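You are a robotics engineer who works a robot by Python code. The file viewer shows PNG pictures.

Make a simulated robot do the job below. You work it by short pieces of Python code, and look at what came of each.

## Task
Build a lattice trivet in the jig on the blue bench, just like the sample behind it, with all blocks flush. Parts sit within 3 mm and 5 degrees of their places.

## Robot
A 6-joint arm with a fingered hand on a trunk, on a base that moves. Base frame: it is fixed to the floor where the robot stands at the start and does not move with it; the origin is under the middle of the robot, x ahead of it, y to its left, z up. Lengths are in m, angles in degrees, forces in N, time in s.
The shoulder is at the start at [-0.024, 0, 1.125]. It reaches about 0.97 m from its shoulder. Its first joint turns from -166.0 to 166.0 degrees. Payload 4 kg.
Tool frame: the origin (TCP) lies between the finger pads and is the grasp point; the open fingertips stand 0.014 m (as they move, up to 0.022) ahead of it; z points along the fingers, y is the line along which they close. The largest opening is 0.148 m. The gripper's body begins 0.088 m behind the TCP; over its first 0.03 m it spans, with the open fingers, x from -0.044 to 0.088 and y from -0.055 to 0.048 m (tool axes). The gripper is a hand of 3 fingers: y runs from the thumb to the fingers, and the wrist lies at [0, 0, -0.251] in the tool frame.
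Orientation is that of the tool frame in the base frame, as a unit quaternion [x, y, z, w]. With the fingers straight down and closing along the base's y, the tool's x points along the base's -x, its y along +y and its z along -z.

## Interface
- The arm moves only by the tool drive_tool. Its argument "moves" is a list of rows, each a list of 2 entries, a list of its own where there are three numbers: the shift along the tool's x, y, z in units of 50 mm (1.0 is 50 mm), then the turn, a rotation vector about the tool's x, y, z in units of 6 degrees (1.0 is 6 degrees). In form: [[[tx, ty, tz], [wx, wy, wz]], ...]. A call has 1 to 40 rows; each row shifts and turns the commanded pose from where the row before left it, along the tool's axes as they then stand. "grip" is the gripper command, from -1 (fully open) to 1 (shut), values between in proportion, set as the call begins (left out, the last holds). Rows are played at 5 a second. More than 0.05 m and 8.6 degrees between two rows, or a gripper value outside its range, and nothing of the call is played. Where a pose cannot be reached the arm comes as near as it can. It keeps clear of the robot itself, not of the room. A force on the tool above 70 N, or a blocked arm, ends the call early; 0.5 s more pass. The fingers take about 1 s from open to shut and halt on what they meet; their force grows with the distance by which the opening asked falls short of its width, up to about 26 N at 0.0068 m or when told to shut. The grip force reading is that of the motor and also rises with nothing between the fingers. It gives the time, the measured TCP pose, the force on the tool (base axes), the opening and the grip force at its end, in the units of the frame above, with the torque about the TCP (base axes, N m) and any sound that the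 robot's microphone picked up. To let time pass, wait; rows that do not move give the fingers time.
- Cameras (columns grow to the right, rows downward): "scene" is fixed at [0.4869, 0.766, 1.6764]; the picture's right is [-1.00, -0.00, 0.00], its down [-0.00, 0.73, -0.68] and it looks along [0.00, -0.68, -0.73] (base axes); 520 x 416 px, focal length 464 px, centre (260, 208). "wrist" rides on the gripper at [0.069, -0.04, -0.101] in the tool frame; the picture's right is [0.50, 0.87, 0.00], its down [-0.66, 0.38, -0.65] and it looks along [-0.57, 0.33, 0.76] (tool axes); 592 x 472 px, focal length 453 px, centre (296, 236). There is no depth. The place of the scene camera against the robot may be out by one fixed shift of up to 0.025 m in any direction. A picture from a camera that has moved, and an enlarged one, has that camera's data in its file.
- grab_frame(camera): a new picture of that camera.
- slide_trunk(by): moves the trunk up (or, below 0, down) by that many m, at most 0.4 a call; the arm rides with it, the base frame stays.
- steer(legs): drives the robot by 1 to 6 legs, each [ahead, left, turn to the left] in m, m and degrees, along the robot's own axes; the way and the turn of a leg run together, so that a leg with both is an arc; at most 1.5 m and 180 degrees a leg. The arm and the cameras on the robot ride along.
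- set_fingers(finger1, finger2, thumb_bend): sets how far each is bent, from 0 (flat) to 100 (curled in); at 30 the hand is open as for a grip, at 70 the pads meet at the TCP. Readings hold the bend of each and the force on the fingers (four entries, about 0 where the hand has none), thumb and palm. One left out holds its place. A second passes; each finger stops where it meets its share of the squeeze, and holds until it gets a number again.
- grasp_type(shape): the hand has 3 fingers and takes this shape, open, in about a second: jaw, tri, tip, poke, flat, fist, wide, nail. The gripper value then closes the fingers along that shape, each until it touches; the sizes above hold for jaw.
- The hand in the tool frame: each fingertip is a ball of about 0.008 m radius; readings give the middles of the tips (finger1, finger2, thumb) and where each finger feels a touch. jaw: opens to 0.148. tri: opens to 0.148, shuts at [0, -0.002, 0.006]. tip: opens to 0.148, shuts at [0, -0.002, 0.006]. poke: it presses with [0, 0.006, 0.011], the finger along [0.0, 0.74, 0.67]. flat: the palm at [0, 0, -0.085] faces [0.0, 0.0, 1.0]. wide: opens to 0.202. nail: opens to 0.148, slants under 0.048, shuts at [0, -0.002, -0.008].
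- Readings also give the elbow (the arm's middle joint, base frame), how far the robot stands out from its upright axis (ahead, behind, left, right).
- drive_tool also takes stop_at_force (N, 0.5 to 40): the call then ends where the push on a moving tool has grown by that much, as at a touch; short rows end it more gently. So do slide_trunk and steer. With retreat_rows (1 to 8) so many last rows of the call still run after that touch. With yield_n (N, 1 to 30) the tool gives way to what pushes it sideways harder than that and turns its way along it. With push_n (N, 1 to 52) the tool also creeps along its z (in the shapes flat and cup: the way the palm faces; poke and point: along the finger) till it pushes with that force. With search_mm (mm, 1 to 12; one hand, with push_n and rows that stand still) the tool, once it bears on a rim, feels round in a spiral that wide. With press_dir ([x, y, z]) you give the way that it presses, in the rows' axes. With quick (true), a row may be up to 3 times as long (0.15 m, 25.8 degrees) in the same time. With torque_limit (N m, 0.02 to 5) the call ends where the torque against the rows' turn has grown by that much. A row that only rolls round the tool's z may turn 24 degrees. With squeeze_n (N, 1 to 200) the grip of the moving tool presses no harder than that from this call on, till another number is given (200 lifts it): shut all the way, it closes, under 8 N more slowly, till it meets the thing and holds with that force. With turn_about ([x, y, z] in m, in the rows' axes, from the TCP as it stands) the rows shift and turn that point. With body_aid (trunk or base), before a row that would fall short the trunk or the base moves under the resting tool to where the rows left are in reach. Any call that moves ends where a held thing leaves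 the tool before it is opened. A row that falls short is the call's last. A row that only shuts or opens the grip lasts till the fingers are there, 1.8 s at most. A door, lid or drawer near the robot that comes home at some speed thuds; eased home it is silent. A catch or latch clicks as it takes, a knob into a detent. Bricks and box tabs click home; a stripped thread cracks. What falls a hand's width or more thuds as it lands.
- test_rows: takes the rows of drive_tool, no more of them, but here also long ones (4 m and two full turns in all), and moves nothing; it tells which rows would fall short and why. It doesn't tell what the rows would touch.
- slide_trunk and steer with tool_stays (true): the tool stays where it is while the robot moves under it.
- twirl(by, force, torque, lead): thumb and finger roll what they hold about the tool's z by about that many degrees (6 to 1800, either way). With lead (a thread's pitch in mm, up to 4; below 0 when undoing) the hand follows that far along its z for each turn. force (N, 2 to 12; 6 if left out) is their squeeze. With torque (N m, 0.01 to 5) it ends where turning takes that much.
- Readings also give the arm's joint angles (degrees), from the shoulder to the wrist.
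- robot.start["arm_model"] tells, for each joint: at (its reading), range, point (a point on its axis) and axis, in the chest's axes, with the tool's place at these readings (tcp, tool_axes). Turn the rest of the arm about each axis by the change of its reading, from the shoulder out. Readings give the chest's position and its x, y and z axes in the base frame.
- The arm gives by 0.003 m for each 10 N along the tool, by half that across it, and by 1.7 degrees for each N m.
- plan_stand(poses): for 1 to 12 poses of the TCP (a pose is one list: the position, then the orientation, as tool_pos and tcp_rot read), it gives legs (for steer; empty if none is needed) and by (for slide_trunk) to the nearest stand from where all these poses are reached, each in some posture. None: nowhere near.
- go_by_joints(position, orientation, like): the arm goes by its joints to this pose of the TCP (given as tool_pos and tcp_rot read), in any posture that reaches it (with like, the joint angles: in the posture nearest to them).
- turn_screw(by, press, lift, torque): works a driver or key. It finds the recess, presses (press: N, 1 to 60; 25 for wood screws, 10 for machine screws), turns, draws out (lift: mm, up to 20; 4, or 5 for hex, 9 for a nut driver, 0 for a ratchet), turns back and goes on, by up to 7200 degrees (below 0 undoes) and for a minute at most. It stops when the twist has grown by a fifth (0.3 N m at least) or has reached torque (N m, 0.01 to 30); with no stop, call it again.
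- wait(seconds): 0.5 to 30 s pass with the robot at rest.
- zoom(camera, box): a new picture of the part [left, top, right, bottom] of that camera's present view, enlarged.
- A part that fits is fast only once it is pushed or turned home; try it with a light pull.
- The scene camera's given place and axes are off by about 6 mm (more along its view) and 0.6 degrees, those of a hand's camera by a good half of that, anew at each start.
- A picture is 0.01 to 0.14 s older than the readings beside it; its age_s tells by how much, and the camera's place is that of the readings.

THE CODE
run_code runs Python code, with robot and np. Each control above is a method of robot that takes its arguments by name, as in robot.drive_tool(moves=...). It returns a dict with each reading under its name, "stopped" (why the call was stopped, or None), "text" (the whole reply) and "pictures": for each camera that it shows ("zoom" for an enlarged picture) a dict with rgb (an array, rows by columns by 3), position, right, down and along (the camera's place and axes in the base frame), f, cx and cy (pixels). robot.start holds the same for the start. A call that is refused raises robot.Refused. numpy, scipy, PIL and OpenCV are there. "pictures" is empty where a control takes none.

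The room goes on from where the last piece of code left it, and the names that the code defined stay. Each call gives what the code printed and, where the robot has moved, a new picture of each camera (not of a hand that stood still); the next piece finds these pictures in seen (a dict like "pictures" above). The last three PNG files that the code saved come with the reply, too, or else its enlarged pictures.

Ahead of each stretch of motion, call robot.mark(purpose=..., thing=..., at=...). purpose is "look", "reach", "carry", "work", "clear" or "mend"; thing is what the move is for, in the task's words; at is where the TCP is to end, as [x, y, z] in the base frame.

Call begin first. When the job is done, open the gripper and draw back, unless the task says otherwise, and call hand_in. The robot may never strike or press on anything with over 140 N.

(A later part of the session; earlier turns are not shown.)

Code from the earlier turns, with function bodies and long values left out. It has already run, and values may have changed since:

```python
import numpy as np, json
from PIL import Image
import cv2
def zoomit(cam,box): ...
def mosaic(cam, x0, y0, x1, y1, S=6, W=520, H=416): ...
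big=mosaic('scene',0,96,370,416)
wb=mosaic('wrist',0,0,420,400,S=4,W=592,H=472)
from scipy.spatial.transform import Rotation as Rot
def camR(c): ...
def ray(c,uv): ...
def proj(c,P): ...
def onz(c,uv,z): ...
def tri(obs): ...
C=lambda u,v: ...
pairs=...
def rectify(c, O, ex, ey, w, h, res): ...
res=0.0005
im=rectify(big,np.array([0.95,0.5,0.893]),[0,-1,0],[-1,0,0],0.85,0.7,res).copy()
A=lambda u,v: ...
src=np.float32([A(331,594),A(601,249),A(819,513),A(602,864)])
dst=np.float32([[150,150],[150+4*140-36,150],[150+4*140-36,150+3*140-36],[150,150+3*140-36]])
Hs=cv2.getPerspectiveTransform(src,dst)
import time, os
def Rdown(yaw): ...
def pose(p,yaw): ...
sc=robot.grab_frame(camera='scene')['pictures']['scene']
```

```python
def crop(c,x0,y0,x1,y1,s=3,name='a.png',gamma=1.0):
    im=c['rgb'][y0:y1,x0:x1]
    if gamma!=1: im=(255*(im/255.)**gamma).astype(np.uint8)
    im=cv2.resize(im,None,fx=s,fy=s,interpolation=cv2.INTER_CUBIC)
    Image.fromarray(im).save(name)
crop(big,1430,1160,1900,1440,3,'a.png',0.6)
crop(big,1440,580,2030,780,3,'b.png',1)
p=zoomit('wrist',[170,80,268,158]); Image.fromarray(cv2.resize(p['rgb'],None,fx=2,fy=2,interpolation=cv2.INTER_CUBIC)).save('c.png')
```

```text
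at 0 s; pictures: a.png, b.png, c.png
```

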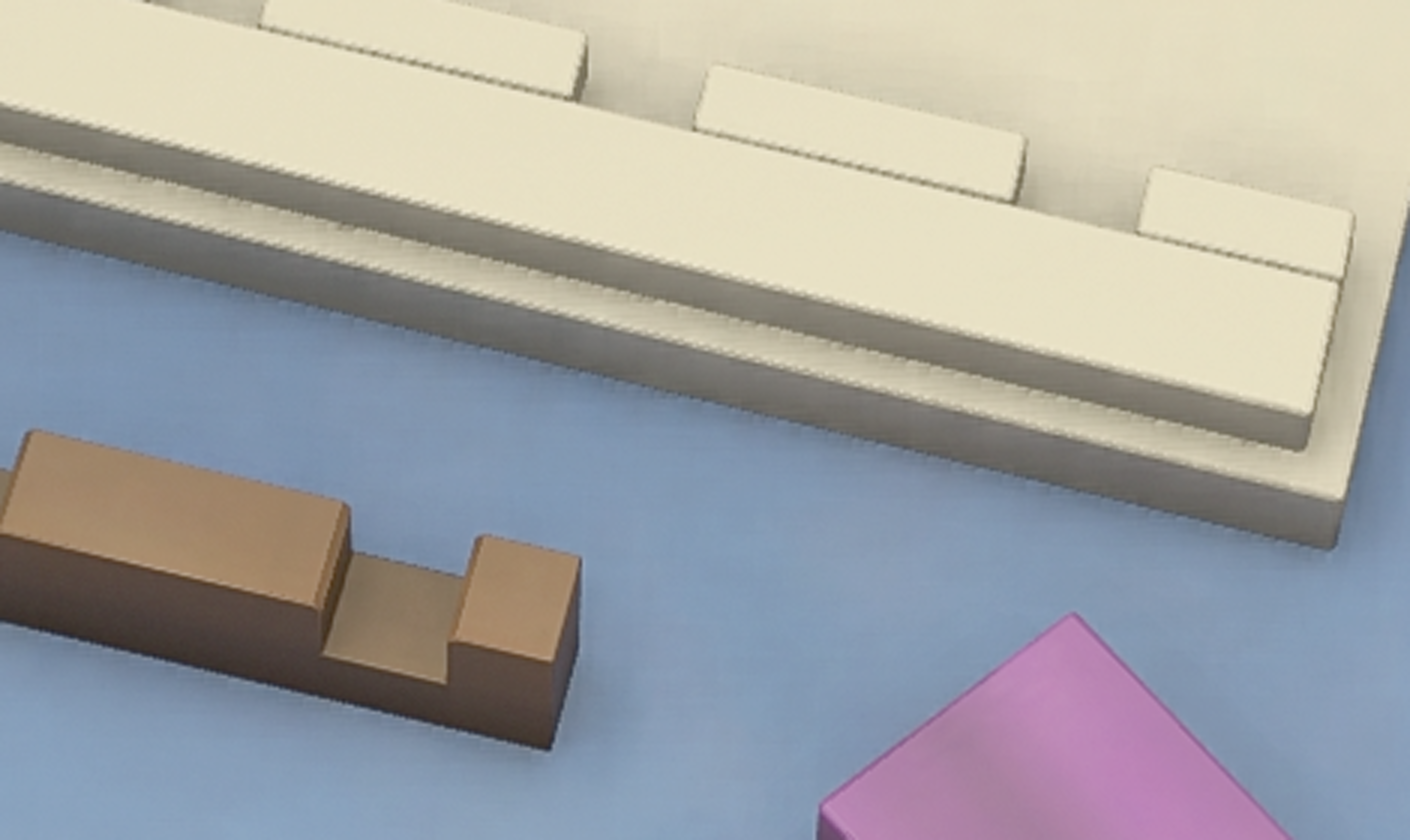

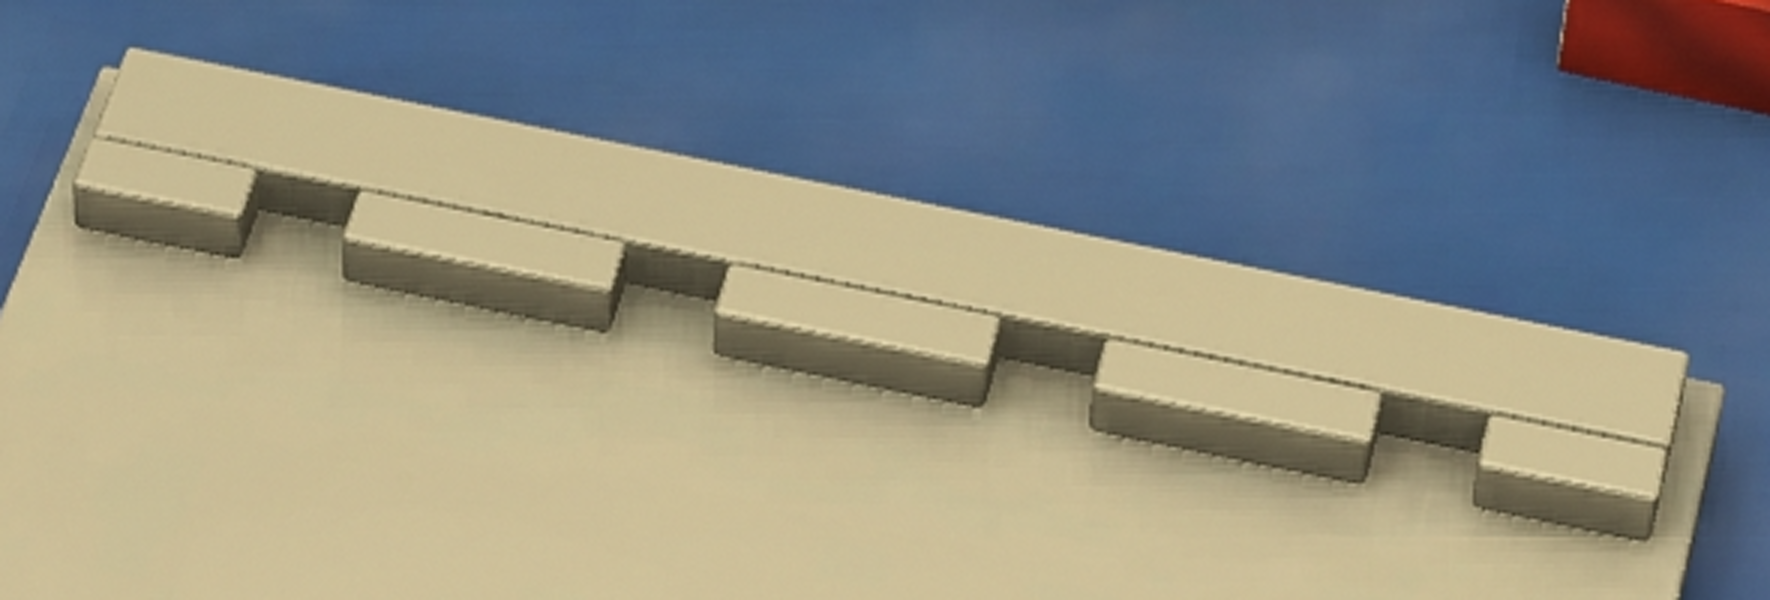

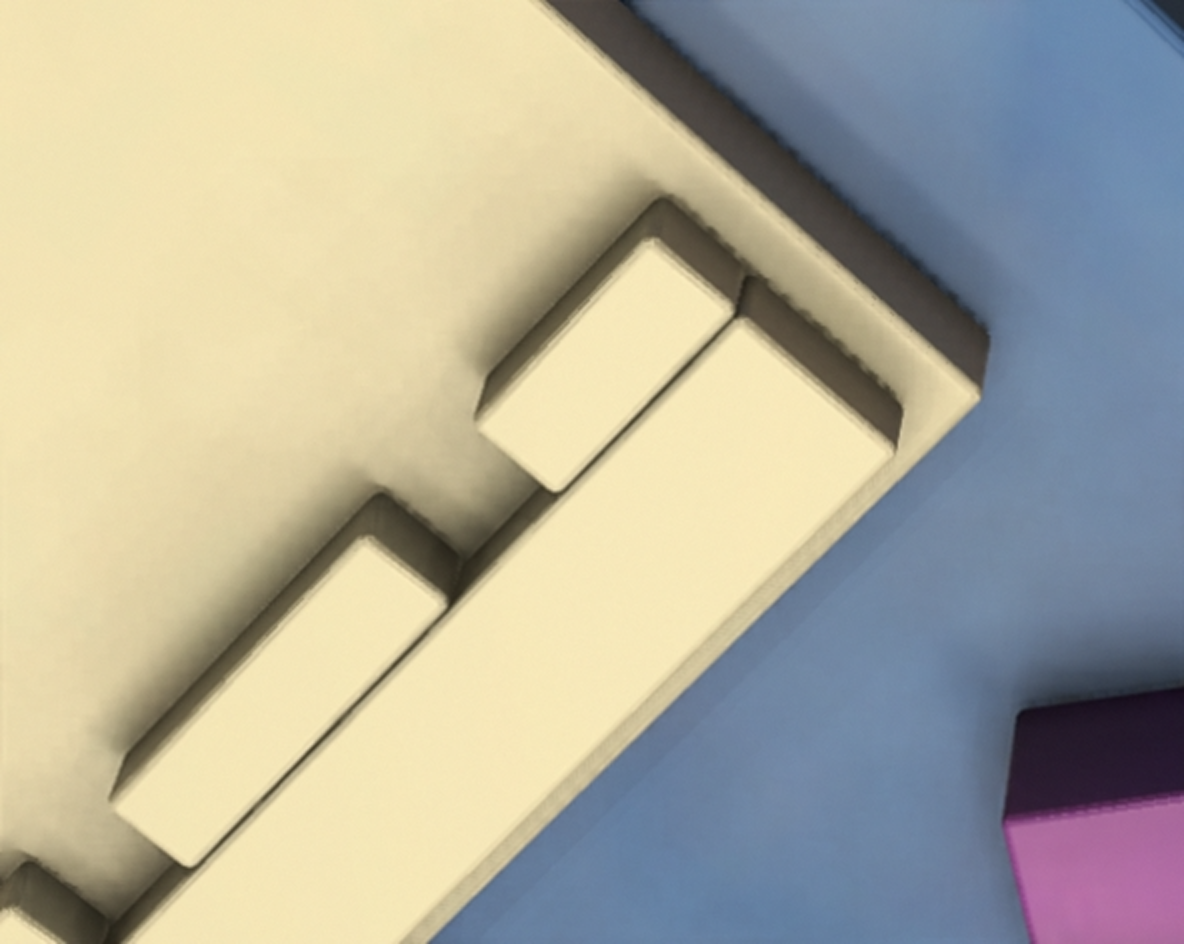

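```python
src=r'''
import numpy as np, cv2
from scipy.spatial.transform import Rotation as Rot
from scipy.optimize import least_squares
from scipy.ndimage import gaussian_filter1d
from PIL import Image
# all lengths inside the models are in mm
def prism(poly,y0,y1):
    # poly: (x,z) list, counter-clockwise seen with x right z up
    E=[]
    n=len(poly)
    for i in range(n):
        a=poly[i];b=poly[(i+1)%n]
        E.append([[a[0],y0,a[1]],[b[0],y0,b[1]]]); E.append([[a[0],y1,a[1]],[b[0],y1,b[1]]])
        E.append([[a[0],y0,a[1]],[a[0],y1,a[1]]])
    return E
def boxE(x0,x1,y0,y1,z0,z1): return prism([(x0,z0),(x1,z0),(x1,z1),(x0,z1)],y0,y1)
def model(kind,D):
    w,h,p,c=D['w'],D['h'],D['p'],D['c']
    if kind in('dark','light'):
        N=5 if kind=='dark' else 4; L=D['Ld'] if kind=='dark' else D['Ll']; n=D['nd'] if kind=='dark' else D['nl']
        hn=D['hn']
        poly=[(-L/2,0),(L/2,0),(L/2,h)]; B=[[-L/2,L/2,-w/2,w/2,0,hn]]; xe=L/2
        for i in range(N-1,-1,-1):
            x=(i-(N-1)/2)*p
            poly+=[(x+n/2+c,h),(x+n/2,h-c),(x+n/2,hn),(x-n/2,hn),(x-n/2,h-c),(x-n/2-c,h)]
            B.append([x+n/2,xe,-w/2,w/2,0,h-c]); B.append([x+n/2+c,xe-(c if i<N-1 else 0),-w/2,w/2,0,h]); xe=x-n/2
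        poly+=[(-L/2,h)]; B.append([-L/2,xe,-w/2,w/2,0,h-c]); B.append([-L/2,xe-c,-w/2,w/2,0,h])
        E=np.array(prism(poly,-w/2,w/2),float); B=np.array(B,float)
        if kind=='light':
            E[...,2]=h-E[...,2]; B[:,4:6]=h-B[:,[5,4]]
        return E,B
    if kind in('bi','plain'):
        b=D['b'] if kind=='bi' else D['bp']; hb=D['hb'] if kind=='bi' else D['hbp']
        E=boxE(-b/2,b/2,-b/2,b/2,0,hb)
        if kind=='bi': E.append([[b/2,-b/2,hb],[-b/2,b/2,hb]])
        return np.array(E,float),np.array([[-b/2,b/2,-b/2,b/2,0,hb]])
    if kind=='jig':   # x: away from the robot, y: along the dark bars; z=0 on the bench
        t,hr=D['jt'],D['jh']; X,Y=D['jX']/2,D['jY']/2; xr=D['jx']/2; yi=D['ji']/2; yo=D['jo']/2; yt=D['jtooth']/2; s=D['js']/2
        B=[[-X,X,-Y,Y,0,t]]
        for sg in(1,-1):
            B.append([-xr,xr,*sorted([sg*yi,sg*yo]),t,t+hr])
            xs=[-xr]
            for i in range(4): xs+=[(i-1.5)*p-s,(i-1.5)*p+s]
            xs.append(xr)
            for i in range(5): B.append([xs[2*i],xs[2*i+1],*sorted([sg*yt,sg*yi]),t,t+hr])
        E=[]
        for b in B: E+=boxE(*b)
        return np.array(E,float),np.array(B,float)
def camR(c):
    R=np.array([c['right'],c['down'],c['along']],float).T
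    u,s,vt=np.linalg.svd(R); return u@vt
def pj(cam,P):
    # cam=(pos mm,R,f,cx,cy)
    q=(P-cam[0])@cam[1]
    z=np.maximum(q[...,2],1e-3)
    return np.stack([q[...,0]/z*cam[2]+cam[3]-0.5,q[...,1]/z*cam[2]+cam[4]-0.5],-1)
def occluded(P,O,solids,eps=0.06):
    occ=np.zeros(len(P),bool)
    for R,t,B in solids:
        o=(O-t)@R; q=(P-t)@R; d=o-q
        d=np.where(np.abs(d)<1e-9,1e-9,d)
        lo=B[:,0::2]+eps; hi=B[:,1::2]-eps
        # quick reject
        l0=lo.min(0);h0=hi.max(0)
        a=(l0-q)/d;b=(h0-q)/d
        m=(np.maximum(np.minimum(a,b).max(1),0)<np.minimum(np.maximum(a,b).min(1),1))&~occ
        if not m.any(): continue
        qq=q[m][:,None,:];dd=d[m][:,None,:]
        a=(lo-qq)/dd;b=(hi-qq)/dd
        t0=np.maximum(np.minimum(a,b).max(2),0);t1=np.minimum(np.maximum(a,b).min(2),1)
        occ[np.where(m)[0][(t0<t1).any(1)]]=True
    return occ
def occ_caps(P,O,caps):
    occ=np.zeros(len(P),bool)
    for a,b,r in caps:
        n=max(2,int(np.linalg.norm(b-a)/3)+1)
        for s in np.linspace(0,1,n):
            c=a+(b-a)*s; d=O-P; L=np.linalg.norm(d,axis=1); u=d/L[:,None]
            t=np.clip(((c-P)*u).sum(1),0,L)
            occ|=np.linalg.norm(P+u*t[:,None]-c,axis=1)<r
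    return occ
def samples(kind,D,step=2.0,margin=1.0):
    E,B=model(kind,D); L=np.linalg.norm(E[:,1]-E[:,0],axis=1)
    idx=[];ts=[]
    for i,l in enumerate(L):
        if l<2*margin+1: continue
        n=max(2,int((l-2*margin)/step)+1)
        idx+=[i]*n; ts+=list(np.linspace(margin/l,1-margin/l,n))
    return np.array(idx),np.array(ts)
def prep(rgb):
    return np.sqrt(rgb.astype(np.float32)/255.+0.01)
def find_edges(img,uv,nrm,rng,span=3,thr=0.02,sig=1.0):
    tg=np.c_[-nrm[:,1],nrm[:,0]]
    st=0.5; k=np.arange(-rng-3,rng+3+1e-6,st); a=np.linspace(-span,span,5)
    G=uv[:,None,None,:]+k[None,:,None,None]*nrm[:,None,None,:]+a[None,None,:,None]*tg[:,None,None,:]
    G=G.astype(np.float32).reshape(len(uv),-1,2)
    V=np.concatenate([cv2.remap(img,G[i:i+20000,:,0],G[i:i+20000,:,1],cv2.INTER_LINEAR,borderMode=cv2.BORDER_REPLICATE) for i in range(0,len(uv),20000)]).reshape(len(uv),len(k),5,3).mean(2)
    g=np.linalg.norm(gaussian_filter1d(V,sig/st,axis=1,order=1,mode='nearest'),axis=2)/st
    pk=np.zeros_like(g,bool); pk[:,1:-1]=(g[:,1:-1]>=g[:,:-2])&(g[:,1:-1]>g[:,2:]); pk&=(np.abs(k)<=rng)[None,:]
    sc=np.where(pk,np.sqrt(g)*np.exp(-0.5*(k/rng)**2*1.5)[None,:],0)
    j=np.clip(sc.argmax(1),1,len(k)-2); r=np.arange(len(uv))
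    g0,g1,g2=g[r,j-1],g[r,j],g[r,j+1]
    den=g0-2*g1+g2; off=np.where(den<-1e-9,0.5*(g0-g2)/np.minimum(den,-1e-9),0)
    ok=(sc.max(1)>0)&(g1>thr)
    return k[j]+np.clip(off,-1,1)*st,ok,g1
'''
open('vis.py','w').write(src); exec(src)

D=dict(w=12.0,h=18.0,p=47.0,c=1.0,Ld=230.0,Ll=183.0,nd=13.0,nl=13.0,hn=9.0,b=34.5,hb=18.0,bp=34.5,hbp=18.0,
       jt=10.0,jh=8.0,jX=212.0,jY=272.0,jx=204.0,ji=232.0,jo=264.0,jtooth=214.0,js=13.5,zt=875.0)
def tp(j,i): return np.array([950-i*0.5,500-j*0.5])
OBJ={}
def addbar(n,kind,a,b):
    a=tp(*a);b=tp(*b);m=(a+b)/2;d=a-b
    OBJ[n]=dict(kind=kind,p=np.array([m[0],m[1],0,0,0,np.degrees(np.arctan2(d[1],d[0]))])); print(n,m,np.linalg.norm(d),OBJ[n]['p'][5])
addbar('D1','dark',(399,129),(255,573));addbar('D2','dark',(449,514),(333,963));addbar('D3','dark',(1118,753),(1089,1215));addbar('D4','dark',(1383,548),(1259,995))
addbar('L1','light',(247,625),(175,984));addbar('L2','light',(607,640),(958,743));addbar('L3','light',(752,540),(1107,630));addbar('L4','light',(1250,362),(1160,717));addbar('L5','light',(1329,317),(1232,670))
for n,c_,a in [('B1',(519,103),-145),('B2',(501,206),-143),('B3',(556,443),27.6),('B4',(529,601),104),('B5',(1120,548),48),('B6',(1397,428),-152),('B7',(1199,1166),-150),('B8',(1054,1290),119),('R1',(447,384),31),('R2',(1042,713),14),('P1',(654,510),23),('P2',(282,1062),-7)]:
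    m=tp(*c_); OBJ[n]=dict(kind='bi' if n[0]=='B' else 'plain',p=np.array([m[0],m[1],0,0,0,a-45.]))
J=lambda u,v:(u+1150,v+500)
for nm,uv,z in [('pl',J(325,102),.885),('pl',J(864,208),.885),('pl',J(726,827),.885),('pl',J(89,674),.885),('r',J(333,96),.893),('r',J(853,197),.893),('r',J(717,797),.893),('r',J(104,652),.893),('ri',J(322,126),.893),('ri',J(847,228),.893),('ri',J(726,753),.893),('ri',J(120,611),.893),('t',J(315,142),.893),('t',J(842,245),.893),('t',J(731,731),.893),('t',J(129,591),.893)]:
    P=onz(big,uv,z); print(nm,P,(Rot.from_euler('z',15.3,degrees=True).apply(P))[:2])
```

```text
D1 [774.5 336.5] 233.3838040653207 -17.96913974015702
D2 [580.75 304.5 ] 231.8711926911146 -14.485730424744768
D3 [458.   -51.75] 231.4546391844415 -3.5917758998931575
D4 [ 564.25 -160.5 ] 231.94018625499118 -15.504276317355128
L1 [547.75 394.5 ] 183.0744384123573 -11.340621158559014
L2 [604.25 108.75] 182.90024603591982 73.64581651399993
L3 [657.5   35.25] 183.11540077229986 75.77403610124821
L4 [ 680.25 -102.5 ] 183.11540077229986 -14.225963898751795
L5 [ 703.25 -140.25] 183.04234482763817 -15.364933191520366
pl [ 0.5209 -0.0046  0.885 ] [0.5036 0.133 ]
pl [0.3133 0.0519 0.885 ] [0.2885 0.1327]
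pl [0.3864 0.3172 0.885 ] [0.289  0.4079]
pl [0.5936 0.2605 0.885 ] [0.5039 0.4079]
r [ 0.5175 -0.0001  0.893 ] [0.4992 0.1364]
r [0.3186 0.0535 0.893 ] [0.2932 0.1357]
r [0.3895 0.3111 0.893 ] [0.2936 0.4028]
r [0.5883 0.2571 0.893 ] [0.4996 0.4032]
ri [0.5214 0.0162 0.893 ] [0.4987 0.1532]
ri [0.3225 0.0693 0.893 ] [0.2928 0.1519]
ri [0.3854 0.2951 0.893 ] [0.2939 0.3864]
ri [0.5841 0.241  0.893 ] [0.4998 0.3866]
t [0.524  0.0248 0.893 ] [0.4988 0.1622]
t [0.3253 0.0778 0.893 ] [0.2933 0.1609]
t [0.3832 0.287  0.893 ] [0.2939 0.3779]
t [0.5817 0.233  0.893 ] [0.4996 0.3782]
at 0 s; pictures: none, as the robot has not moved
```

```python
src2=r'''
# ---- parameter store: PAR[name]=array ; PRI[name]=(mean,sigma)
def rv(v): return Rot.from_rotvec(np.radians(v)).as_matrix()
def objT(q,PAR):
    # q: x,y,dz,tiltx,tilty,yaw ; dz over the bench top
    R=rv([q[3],q[4],0])@rv([0,0,q[5]])
    return R,np.array([q[0],q[1],PAR['zt'][0]+q[2]])
def dims(PAR): return {k:PAR[k][0] for k in DIMK}
def getcam(V,PAR):
    c=V['pic']; R=V['R0']; pos=np.array(c['position'],float)*1000
    if V['type']=='scene':
        q=PAR['scene']; return (pos+q[:3],R@rv(q[3:6]),c['f']*(1+PAR['fs'][0]),c['cx'],c['cy'])
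    q=PAR['mount']; pos=pos+R@q[:3]; R=R@rv(q[3:6])
    e=PAR[V['name']]; dR=rv(e[3:6]); t=V['tcp']
    pos=t+dR@(pos-t)+e[:3]; R=dR@R
    return (pos,R,c['f']*(1+PAR['fw'][0]),c['cx'],c['cy'])
def solids_of(V,PAR,Dm):
    S=[]
    for inst in V['insts']:
        R,t=objT(PAR[inst],PAR); S.append((R,t,model(KIND[inst.split('@')[0]],Dm)[1]))
    return S+V.get('extra',[])
def measure(V,PAR,rng,insts=None,step=2.0,amb=3.0,thr=0.012):
    Dm=dims(PAR); cam=getcam(V,PAR); S=solids_of(V,PAR,Dm)
    if 'img' not in V: V['img']=prep(V['pic']['rgb'])
    img=V['img']; H,W=img.shape[:2]; out=V.setdefault('meas',{})
    for inst in (insts or V['insts']):
        out.pop(inst,None)
        if inst in V.get('skip',()): continue
        kind=KIND[inst.split('@')[0]]; E,B=model(kind,Dm); idx,ts=samples(kind,Dm,step)
        R,t=objT(PAR[inst],PAR); Ew=E@R.T+t
        P=Ew[idx,0]+(Ew[idx,1]-Ew[idx,0])*ts[:,None]; dv=Ew[idx,1]-Ew[idx,0]; dv/=np.linalg.norm(dv,axis=1)[:,None]
        uv=pj(cam,P); m=((P-cam[0])@cam[1][:,2]>20)&(uv[:,0]>rng+8)&(uv[:,0]<W-rng-8)&(uv[:,1]>rng+8)&(uv[:,1]<H-rng-8)
        if not m.any(): continue
        idx,ts,P,dv,uv=idx[m],ts[m],P[m],dv[m],uv[m]
        m=~occluded(P,cam[0],S)
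        if V.get('caps'): m&=~occ_caps(P,cam[0],V['caps'])
        if V.get('mask') is not None: m&=~V['mask'][uv[:,1].astype(int),uv[:,0].astype(int)]
        if m.sum()<3: continue
        idx,ts,P,dv,uv=idx[m],ts[m],P[m],dv[m],uv[m]
        tg=pj(cam,P+dv*0.5)-uv; ln=np.linalg.norm(tg,axis=1); tg/=ln[:,None]; nrm=np.c_[tg[:,1],-tg[:,0]]
        # drop samples with a near parallel neighbour edge
        d=uv[None]-uv[:,None]; dn=np.abs((d*nrm[:,None]).sum(2)); dt=np.abs((d*tg[:,None]).sum(2))
        par=np.abs(tg@tg.T)>0.9
        bad=((dn<amb)&(dn>0.2)&(dt<(ln*step*1.2)[:,None])&par&(idx[None]!=idx[:,None])).any(1)
        off,ok,g=find_edges(img,uv,nrm,rng,thr=thr)
        ok&=~bad
        if ok.sum()<3: continue
        mmpp=((P-cam[0])@cam[1][:,2])/cam[2]
        out[inst]=dict(idx=idx[ok],ts=ts[ok],q=(uv+nrm*off[:,None])[ok],n=nrm[ok],g=g[ok],sig=np.hypot(0.5,0.08/mmpp[ok]))
def resid_one(V,inst,PAR,cam,Ms):
    m=V['meas'][inst]; E=Ms(KIND[inst.split('@')[0]]); R,t=objT(PAR[inst],PAR)
    P=(E[m['idx'],0]*(1-m['ts'][:,None])+E[m['idx'],1]*m['ts'][:,None])@R.T+t
    return ((pj(cam,P)-m['q'])*m['n']).sum(1)/m['sig']
def solve(views,PAR,free,its=3,only=None,verbose=False,wt=0.3):
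    # free: {name: indices}
    keys=[(k,i) for k,ix in free.items() for i in ix]; N=len(keys); pos={k:j for j,k in enumerate(keys)}
    def mk(PAR):
        c={};Dm=dims(PAR)
        def Ms(kind):
            if kind not in c: c[kind]=model(kind,Dm)[0]
            return c[kind]
        return Ms
    for it in range(its):
        Ms0=mk(PAR); Hh=np.zeros((N,N)); gg=np.zeros(N); stats={}
        pert={}
        for k,i in keys:
            P2=dict(PAR); P2[k]=PAR[k].copy(); e=1e-5 if k in('fs','fw') else 1e-3; P2[k][i]+=e
            pert[(k,i)]=(P2,e,mk(P2) if k in DIMK else Ms0)
        for V in views:
            cam0=getcam(V,PAR); ck=['scene','fs'] if V['type']=='scene' else ['mount','fw',V['name']]
            cams={ki:getcam(V,pert[ki][0]) for ki in keys if ki[0] in ck}
            for inst in V.get('meas',{}):
                if only is not None and inst not in only: continue
                r=resid_one(V,inst,PAR,cam0,Ms0); w=wt/(1+(r/1.5)**2)
                ks=[ki for ki in keys if ki[0] in ck or ki[0]==inst or ki[0] in DIMK]
                stats[(V['name'],inst)]=(len(r),float(np.median(np.abs(r))),float(np.mean(np.abs(r)<2)))
                if not ks: continue
                Jm=np.array([(resid_one(V,inst,pert[ki][0],cams.get(ki,cam0),pert[ki][2])-r)/pert[ki][1] for ki in ks]).T
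                ix=[pos[ki] for ki in ks]
                Hh[np.ix_(ix,ix)]+=Jm.T@(Jm*w[:,None]); gg[ix]+=Jm.T@(w*r)
        for j,(k,i) in enumerate(keys):
            if k in PRI: mu,s=PRI[k][0][i],PRI[k][1][i]
            else: mu,s=PAR[k][i],10.0
            Hh[j,j]+=1/s**2; gg[j]+=(PAR[k][i]-mu)/s**2
        dx=-np.linalg.solve(Hh,gg)
        for j,(k,i) in enumerate(keys): PAR[k]=PAR[k].copy(); PAR[k][i]+=dx[j]
    sd=np.sqrt(np.diag(np.linalg.inv(Hh))); SD={}
    for j,(k,i) in enumerate(keys): SD.setdefault(k,[]).append(sd[j])
    return stats,{k:np.array(v) for k,v in SD.items()}
def overlay(V,PAR,name=None,box=None,s=1.0,insts=None,gamma=0.8,meas=False):
    Dm=dims(PAR); cam=getcam(V,PAR); S=solids_of(V,PAR,Dm); im=V['pic']['rgb']
    if box is None: box=[0,0,im.shape[1],im.shape[0]]
    box=[max(0,int(box[0])),max(0,int(box[1])),int(box[2]),int(box[3])]
    im=(255*(im[box[1]:box[3],box[0]:box[2]]/255.)**gamma).astype(np.uint8); im=cv2.resize(im,None,fx=s,fy=s,interpolation=cv2.INTER_CUBIC if s>=1 else cv2.INTER_AREA)
    for inst in (insts or V['insts']):
        kind=KIND[inst.split('@')[0]]; E,B=model(kind,Dm); idx,ts=samples(kind,Dm,1.5,0.2)
        R,t=objT(PAR[inst],PAR); Ew=E@R.T+t; P=Ew[idx,0]+(Ew[idx,1]-Ew[idx,0])*ts[:,None]
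        P=P[(P-cam[0])@cam[1][:,2]>20]
        if not len(P): continue
        m=~occluded(P,cam[0],S)
        if V.get('caps'): m&=~occ_caps(P,cam[0],V['caps'])
        uv=(pj(cam,P[m])-box[:2]+0.5)*s-0.5
        for u,v in uv:
            if 0<=u<im.shape[1] and 0<=v<im.shape[0]: cv2.circle(im,(int(u*8),int(v*8)),8,(0,255,0),-1,cv2.LINE_AA,3)
    if name: Image.fromarray(im).save(name)
    return im
'''
open('vis2.py','w').write(src2); exec(src2)
D.update(Ld=232.0,jX=215.,jY=275.,jx=206.,ji=234.,jo=267.,jtooth=216.5,p=48.0)
DIMK=list(D.keys())
PAR={k:np.array([float(v)]) for k,v in D.items()}; PRI={k:([v],[2.0]) for k,v in D.items()}; PRI['zt']=([875],[10.])
KIND={k:v['kind'] for k,v in OBJ.items()}; KIND['jig']='jig'
for k,v in OBJ.items(): PAR[k+'@0']=v['p'].astype(float)
jc=Rot.from_euler('z',-15.3,degrees=True).apply([396.4,269.6,0]); PAR['jig@0']=np.array([jc[0],jc[1],0,0,0,-15.3])
PAR['scene']=np.zeros(6);PRI['scene']=(np.zeros(6),[15,15,15,.6,.6,.6])
PAR['mount']=np.zeros(6);PRI['mount']=(np.zeros(6),[3,3,4,.4,.4,.4])
PAR['fs']=np.zeros(1);PAR['fw']=np.zeros(1);PRI['fs']=([0],[.005]);PRI['fw']=([0],[.005])
CUR={k:k+'@0' for k in KIND}
VS0=dict(name='s0',type='scene',pic=big,R0=camR(big),insts=list(CUR.values()))
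VW0=dict(name='w0',type='wrist',pic=wb,R0=camR(wb),insts=list(CUR.values()),tcp=np.array(robot.start['tool_pos'])*1000)
PAR['w0']=np.zeros(6);PRI['w0']=(np.zeros(6),[.6,.6,.6,.1,.1,.1])
mk_=np.zeros(wb['rgb'].shape[:2],np.uint8); cv2.fillPoly(mk_,[np.array([[0,90],[170,250],[160,380],[70,520],[60,850],[30,1030],[120,1170],[260,1600],[0,1600]])],1); VW0['mask']=mk_>0
t0=time.time()
free={i:[0,1,5] for i in CUR.values()}
for rng in(6,4):
    measure(VS0,PAR,rng); st,SD=solve([VS0],PAR,{**free,**{k:[0] for k in DIMK if k not in('zt','c')}})
print(time.time()-t0); print({k:round(PAR[k][0],2) for k in DIMK}); print(st)
overlay(VS0,PAR,'a.png',[800,200,2200,1000],1.3); overlay(VS0,PAR,'b.png',[200,850,2000,1750],1.0)
```

```text
2.92236590385437
{'w': np.float64(12.66), 'h': np.float64(19.07), 'p': np.float64(48.96), 'c': np.float64(1.0), 'Ld': np.float64(232.12), 'Ll': np.float64(183.13), 'nd': np.float64(13.37), 'nl': np.float64(13.44), 'hn': np.float64(9.24), 'b': np.float64(35.29), 'hb': np.float64(19.05), 'bp': np.float64(35.03), 'hbp': np.float64(18.77), 'jt': np.float64(10.8), 'jh': np.float64(8.07), 'jX': np.float64(215.49), 'jY': np.float64(275.98), 'jx': np.float64(205.62), 'ji': np.float64(234.29), 'jo': np.float64(267.05), 'jtooth': np.float64(215.79), 'js': np.float64(13.99), 'zt': np.float64(875.0)}
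{('s0', 'D1@0'): (508, 0.31236013643999333, 0.8818897637795275), ('s0', 'D2@0'): (493, 0.1807978735812982, 0.8701825557809331), ('s0', 'D3@0'): (382, 0.23119373992974396, 0.9947643979057592), ('s0', 'D4@0'): (480, 0.28315047889587047, 0.9166666666666666), ('s0', 'L1@0'): (324, 0.11876988012130384, 0.9444444444444444), ('s0', 'L2@0'): (347, 0.18819007833239046, 0.9855907780979827), ('s0', 'L3@0'): (350, 0.1289655737664951, 0.98), ('s0', 'L4@0'): (335, 0.2162400726290367, 0.9761194029850746), ('s0', 'L5@0'): (294, 0.260591576618196, 0.9965986394557823), ('s0', 'B1@0'): (153, 0.1770301961078058, 1.0), ('s0', 'B2@0'): (153, 0.22274594907395112, 1.0), ('s0', 'B3@0'): (153, 0.1726868462352387, 0.9934640522875817), ('s0', 'B4@0'): (153, 0.17044439760129304, 0.9869281045751634), ('s0', 'B5@0'): (137, 0.26362161474358203, 0.9927007299270073), ('s0', 'B6@0'): (153, 0.1297902658623244, 0.9934640522875817), ('s0', 'B7@0'): (131, 0.23023449615660602, 0.9847328244274809), ('s0', 'B8@0'): (105, 0.48785208424062815, 1.0), ('s0', 'R1@0'): (129, 0.3467964272600466, 0.9612403100775194), ('s0', 'R2@0'): (124, 0.24615957590213947, 0.9919354838709677), ('s0', 'P1@0'): (126, 0.4084969905941741, 0.9603174603174603), ('s0', 'P2@0'): (129, 0.7365356356461841, 0.9612403100775194), ('s0', 'jig@0'): (1385, 0.41273441908412073, 0.9545126353790614)}
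at 0 s; pictures: a.png, b.png
```

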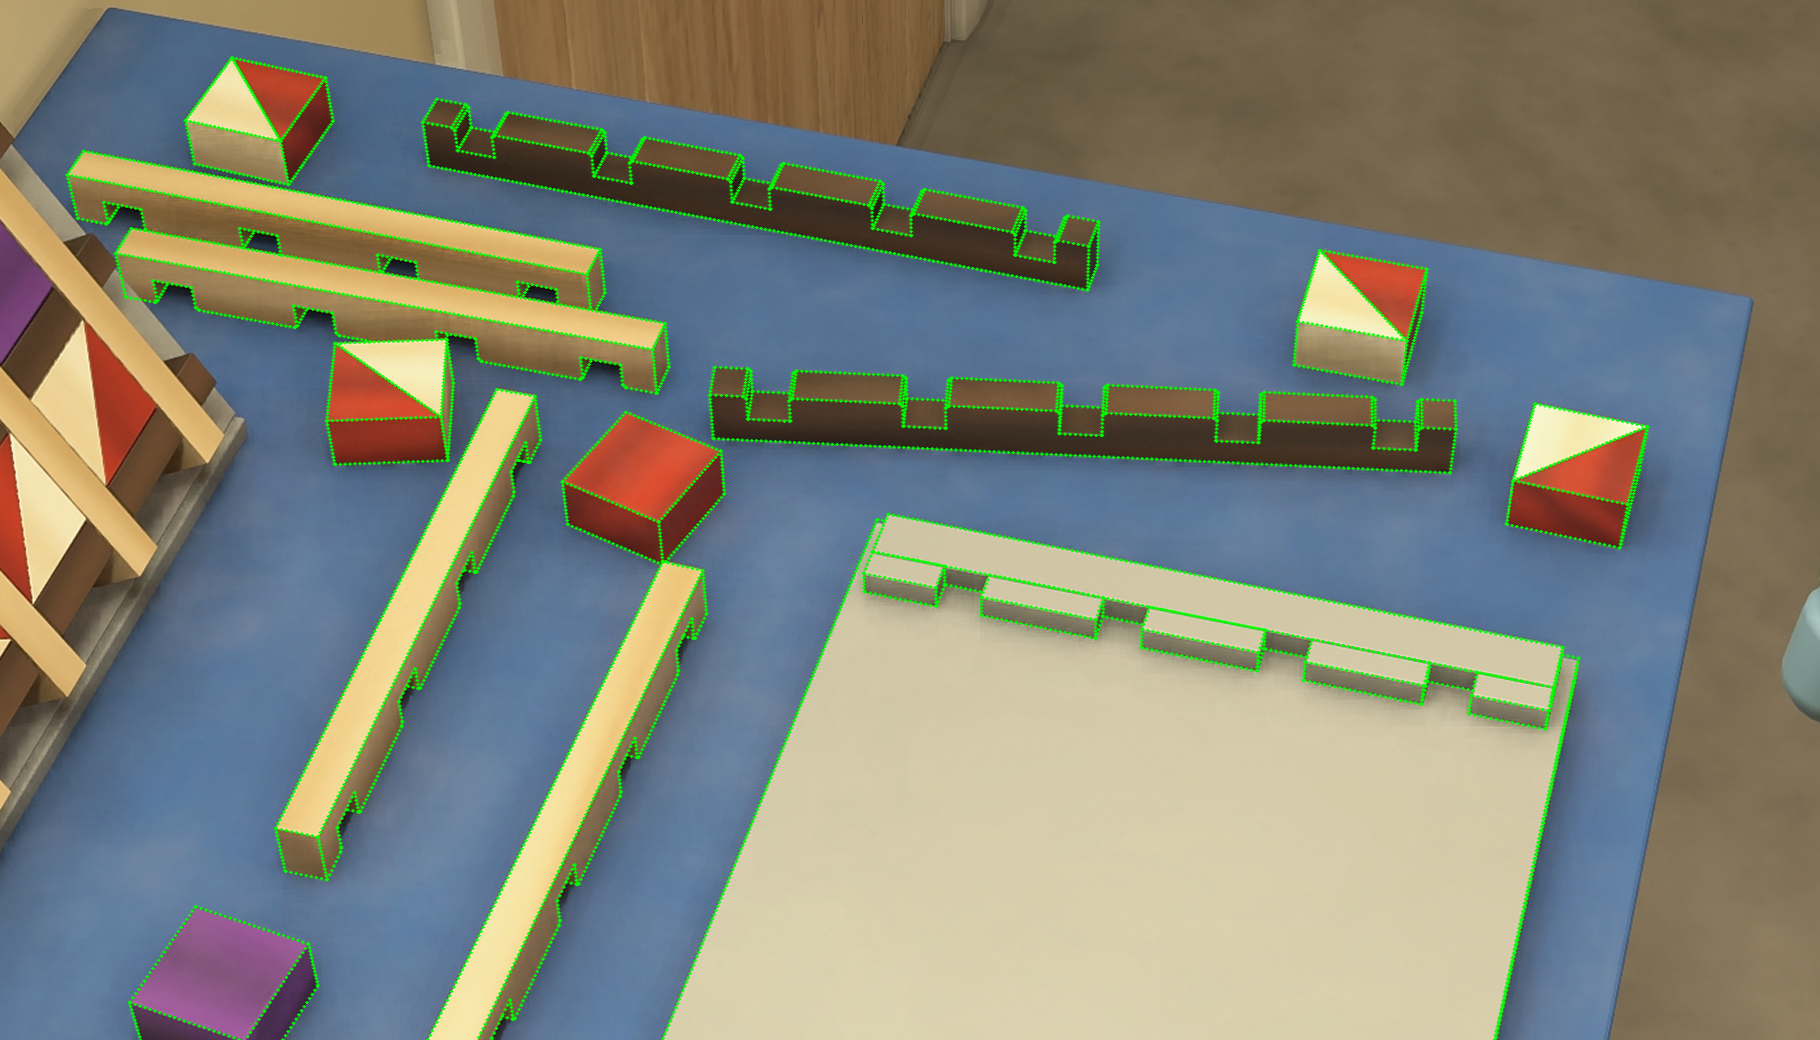

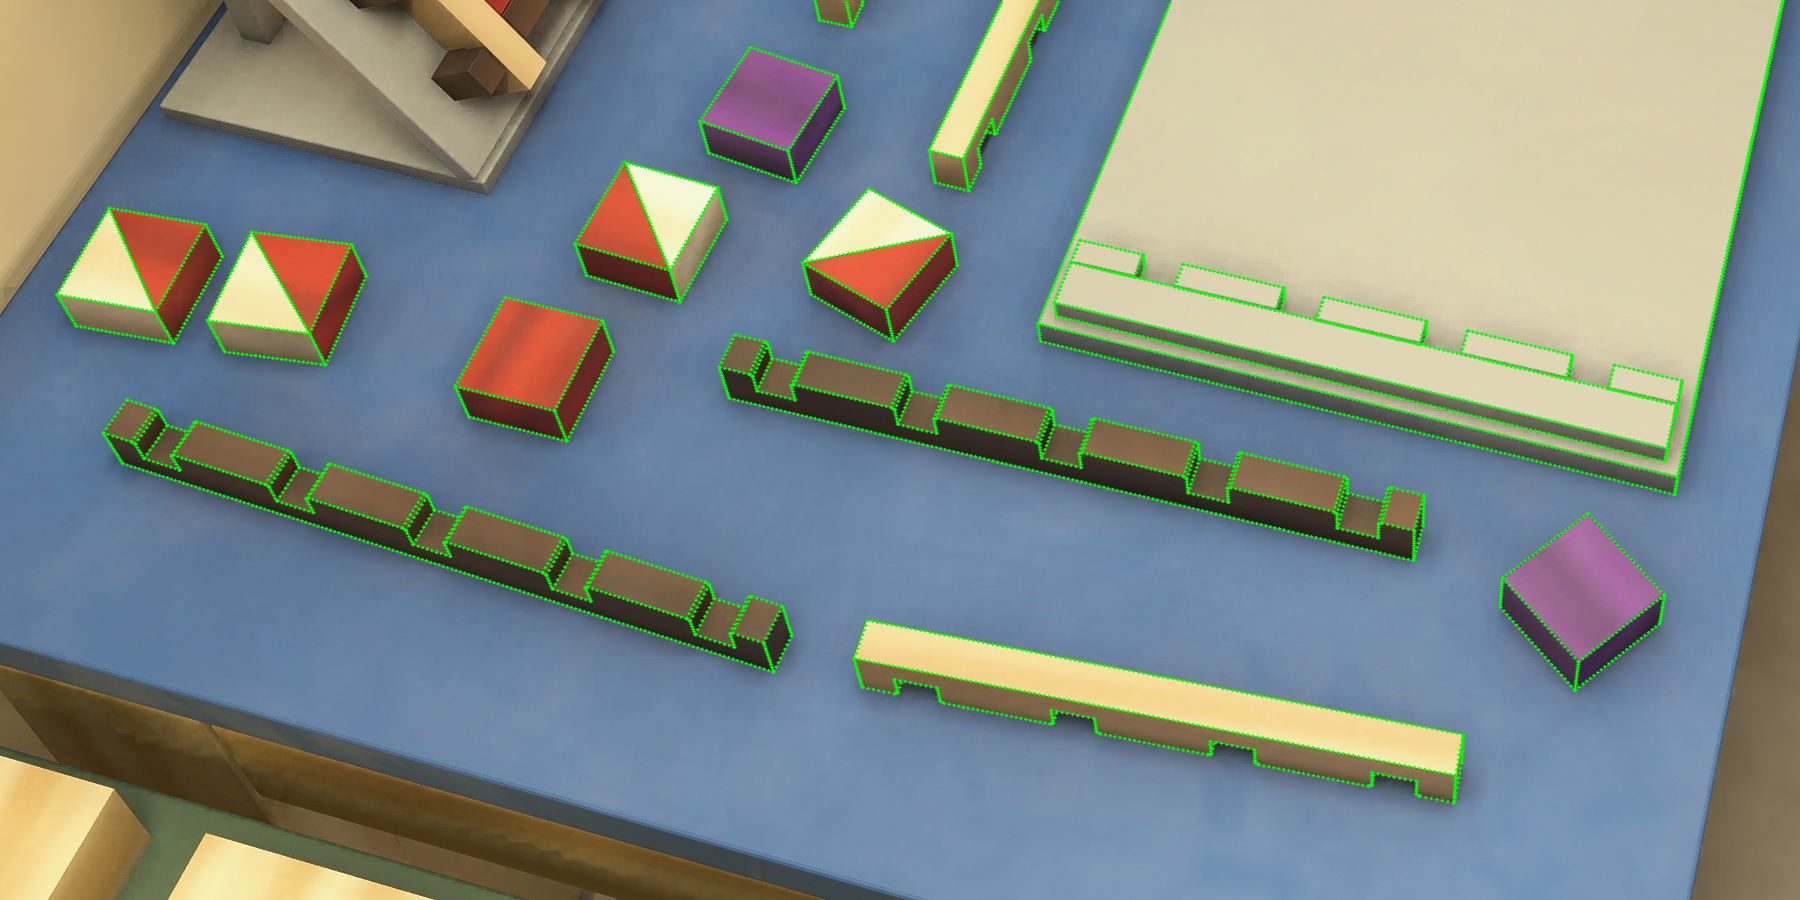

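```python
zs={'l3b':.875,'jig':.8858,'jigb':.875}
P3=np.array([onz(big,a,zs.get(k,.894)) for k,(a,b) in pairs.items()])*1000; U=np.array([b for a,b in pairs.values()],float)
def f_(e):
    P2=dict(PAR);P2['w0']=e; return (pj(getcam(VW0,P2),P3)-U).ravel()
r=least_squares(f_,np.zeros(6)); print(r.x,np.abs(r.fun).mean()); PAR['w0']=r.x
VIEWS=[VS0,VW0]
def fullfree(views,extra=None):
    fr={}
    for V in views:
        if V['type']=='wrist': fr[V['name']]=range(6)
        for i in V['insts']: fr[i]=FREE.get(i,[0,1,5])
    fr.update({k:[0] for k in DIMK if k not in('c',)}); fr['scene']=range(6); fr['mount']=range(6)
    return fr
FREE={}
for rng in(6,4,3):
    for V in VIEWS: measure(V,PAR,rng)
    st,SD=solve(VIEWS,PAR,fullfree(VIEWS))
def showcal():
    print({k:round(float(PAR[k][0]),2) for k in DIMK})
    for k in('scene','mount','zt','jig@0'): print(k,PAR[k],SD.get(k))
showcal(); print(PAR['w0']); print({k[1]:np.round(v,2).tolist() for k,v in st.items() if k[0]=='w0'})
overlay(VW0,PAR,'a.png',[0,300,1300,1550],1.0)
```

```text
[-10.4891   0.7108   8.9986   0.2177   0.174    0.206 ] 0.9121978571648942
{'w': 12.63, 'h': 19.04, 'p': 49.06, 'c': 1.0, 'Ld': 232.18, 'Ll': 183.21, 'nd': 13.58, 'nl': 13.44, 'hn': 9.27, 'b': 35.32, 'hb': 19.03, 'bp': 35.05, 'hbp': 18.83, 'jt': 11.0, 'jh': 8.31, 'jX': 215.66, 'jY': 275.05, 'jx': 205.34, 'ji': 233.72, 'jo': 266.66, 'jtooth': 215.79, 'js': 13.93, 'zt': 868.09}
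scene [ 7.3969 -3.0012 -7.6626  0.0052 -0.095   0.1217] [3.1869 2.3862 3.5218 0.0201 0.1652 0.1772]
mount [ 0.5163  0.2041 -1.8691  0.0849  0.0721 -0.0105] [2.0358 2.4605 3.0491 0.0977 0.1761 0.1977]
zt [868.0874] [3.4139]
jig@0 [462.9224 153.9843   0.       0.       0.     -15.4032] [1.7954 1.765  0.2414]
[-0.0288  0.0072  0.0371 -0.0012  0.0059  0.0026]
{'D1@0': [509.0, 0.4, 0.99], 'D2@0': [503.0, 0.32, 0.98], 'L1@0': [350.0, 0.4, 0.97], 'L2@0': [121.0, 0.47, 0.98], 'B1@0': [90.0, 0.5, 0.98], 'B2@0': [136.0, 0.36, 0.99], 'B3@0': [145.0, 0.37, 0.98], 'B4@0': [153.0, 0.54, 0.96], 'R1@0': [122.0, 0.4, 0.96], 'P1@0': [121.0, 0.55, 0.96], 'P2@0': [120.0, 0.43, 0.93], 'jig@0': [855.0, 0.67, 0.88]}
at 0 s; pictures: a.png
```

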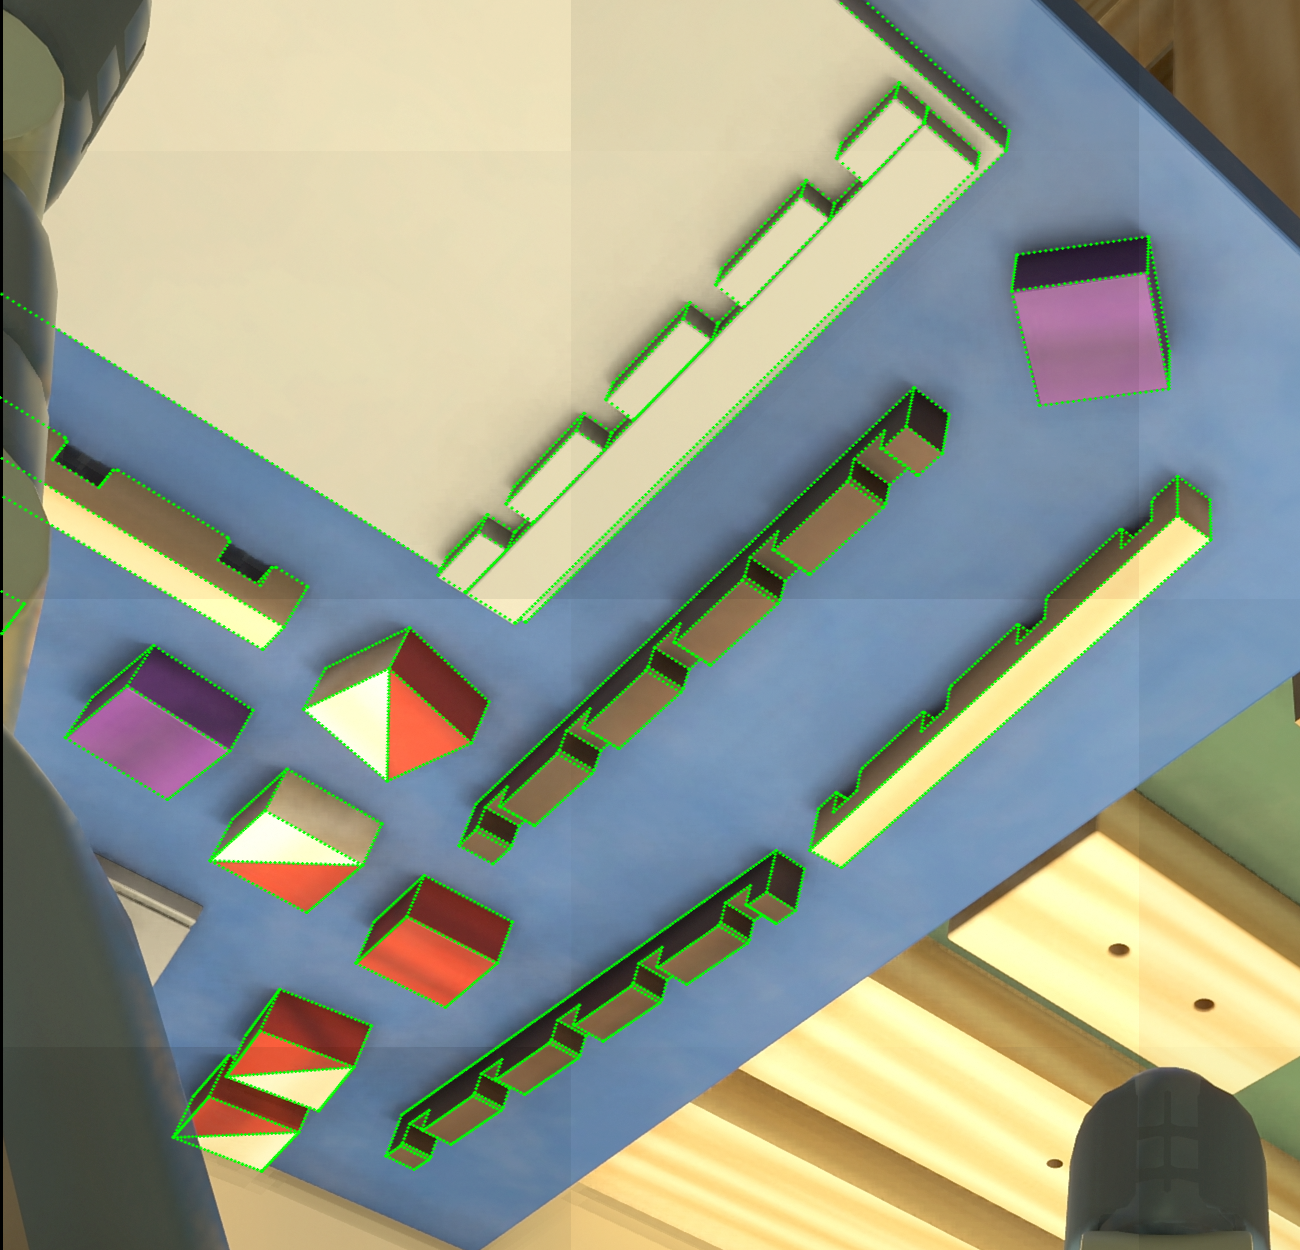

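```python
YB=PAR['jig@0'][5]; RB=rv([0,0,YB])
def rayc(cam,uv): 
    d=cam[1]@np.array([(uv[0]+.5-cam[3])/cam[2],(uv[1]+.5-cam[4])/cam[2],1]); return d/np.linalg.norm(d)
def hit(cam,uv,n,val):
    d=rayc(cam,uv); n=np.array(n,float); return cam[0]+d*(val-cam[0]@n)/(d@n)
cs=getcam(VS0,PAR); zt=PAR['zt'][0]
S3=lambda u,v:(u*2,v*2-96*6)
def uvz(P): return P@RB
for nm,uv,z in [('baseBL',A(262,958),zt+6),('baseFL',A(587,1032),zt+6),('baseFR',A(888,523),zt+6),('boardBL',A(575,1028),zt+6),('benchBR',A(785,207),zt),('benchFR',(1348+800,330+100),zt),('benchBL',S3(8,1005),zt),('benchF',C(1692,895),zt),('wall',S3(876,178),0),('wall',S3(778,400),0)]:
    print(nm,uvz(hit(cs,uv,[0,0,1],z)))
vL=uvz(hit(cs,A(575,1028),[0,0,1],zt+6))[1]
tl=uvz(hit(cs,A(50,541),RB[:,1],vL)); print('topL',tl, 'topR',uvz(hit(cs,A(485,47),[0,0,1],tl[2])))
for k in CUR: print(k,(PAR[CUR[k]][:2]).round(1),uvz(np.r_[PAR[CUR[k]][:2],0])[:2].round(0),(PAR[CUR[k]][5]-YB).round(1))
am=robot.start['arm_model']; JI=[0,1,3,4,5,6]
def fk(q,chest_p,chest_R):
    R=np.eye(3);t=np.zeros(3)
    for j,a in zip(JI,q):
        Rj=rv(np.array(am['axis'][j])/np.linalg.norm(am['axis'][j])*(a-am['at'][j])); pj_=np.array(am['point'][j])
        t=t+R@(pj_-Rj@pj_); R=R@Rj
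    return chest_p+chest_R@(R@np.array(am['tcp'])+t), chest_R@R@np.array(am['tool_axes']).T
cp=np.array(robot.start['chest position']); cR=np.array(robot.start['chest axes']).T
q0=np.array(am['at'])[JI]; print(fk(q0,cp,cR))
for legs in [None]:
    for u in (0.70,0.75,0.78,0.80,0.82):
        p=RB@np.array([u,0.475,0]); r=robot.plan_stand(poses=[pose([p[0],p[1],0.89],-15)]); print(u,r['text'].replace('\n',' '))
```

```text
baseBL [845.7419 403.9903 874.0874]
baseFL [718.959  402.5219 874.0874]
baseFR [719.5712 139.4584 874.0874]
boardBL [723.7943 402.0871 874.0874]
benchBR [853.4235 -48.5928 868.0874]
benchFR [268.4255 -48.9295 868.0874]
benchBL [853.013  593.7144 868.0874]
benchF [268.0646 534.5747 868.0874]
wall [  848.5857 -2042.635      0.    ]
wall [  848.014  -1186.2996     0.    ]
topL [ 845.0758  402.0871 1080.2975] topR [ 845.3984  136.1977 1080.2975]
D1 [784.4 333.3] [668. 530.] -2.6
D2 [590.4 302.7] [489. 449.] 0.7
D3 [467.2 -52.6] [464.  73.] 11.5
D4 [ 573.7 -161.6] [596.  -3.] -0.5
L1 [557.  392.3] [433. 526.] 4.0
L2 [613.3 107.1] [563. 266.] 89.0
L3 [666.6  33.2] [634. 209.] 91.0
L4 [ 689.6 -104.2] [692.  83.] 0.8
L5 [ 712.4 -141.6] [724.  53.] -0.4
B1 [907.5 237.5] [812. 470.] -175.6
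B2 [855.4 246.6] [759. 465.] -172.8
B3 [738.1 220. ] [653. 408.] -2.2
B4 [658.4 233.5] [573. 400.] 73.8
B5 [684.8 -61.5] [676. 123.] 18.3
B6 [ 745.1 -199.8] [771.   5.] -182.6
B7 [ 376.4 -100.1] [389.   4.] -179.6
B8 [314.5 -27.7] [311.  57.] 88.6
R1 [767. 274.] [667. 468.] 0.5
R2 [602.4 -23.1] [587. 138.] -14.1
P1 [703.9 170.5] [633. 351.] -6.3
P2 [428.2 356.9] [318. 458.] -35.9
jig [462.9 154. ] [405. 271.] 0.0
(array([0.27  , 0.2928, 1.1921]), array([[-1.    ,  0.0005,  0.0005],
       [ 0.0005,  1.    ,  0.0002],
       [-0.0005,  0.0001, -1.    ]]))
0.7 legs: [[0.225, 0.225, 0.0]] by: 0.0
0.75 legs: [[0.225, 0.225, 0.0]] by: 0.0
0.78 legs: [[0.225, 0.225, 0.0]] by: 0.0
0.8 legs: None by: None
0.82 legs: None by: None
at 0 s; pictures: scene, wrist
```

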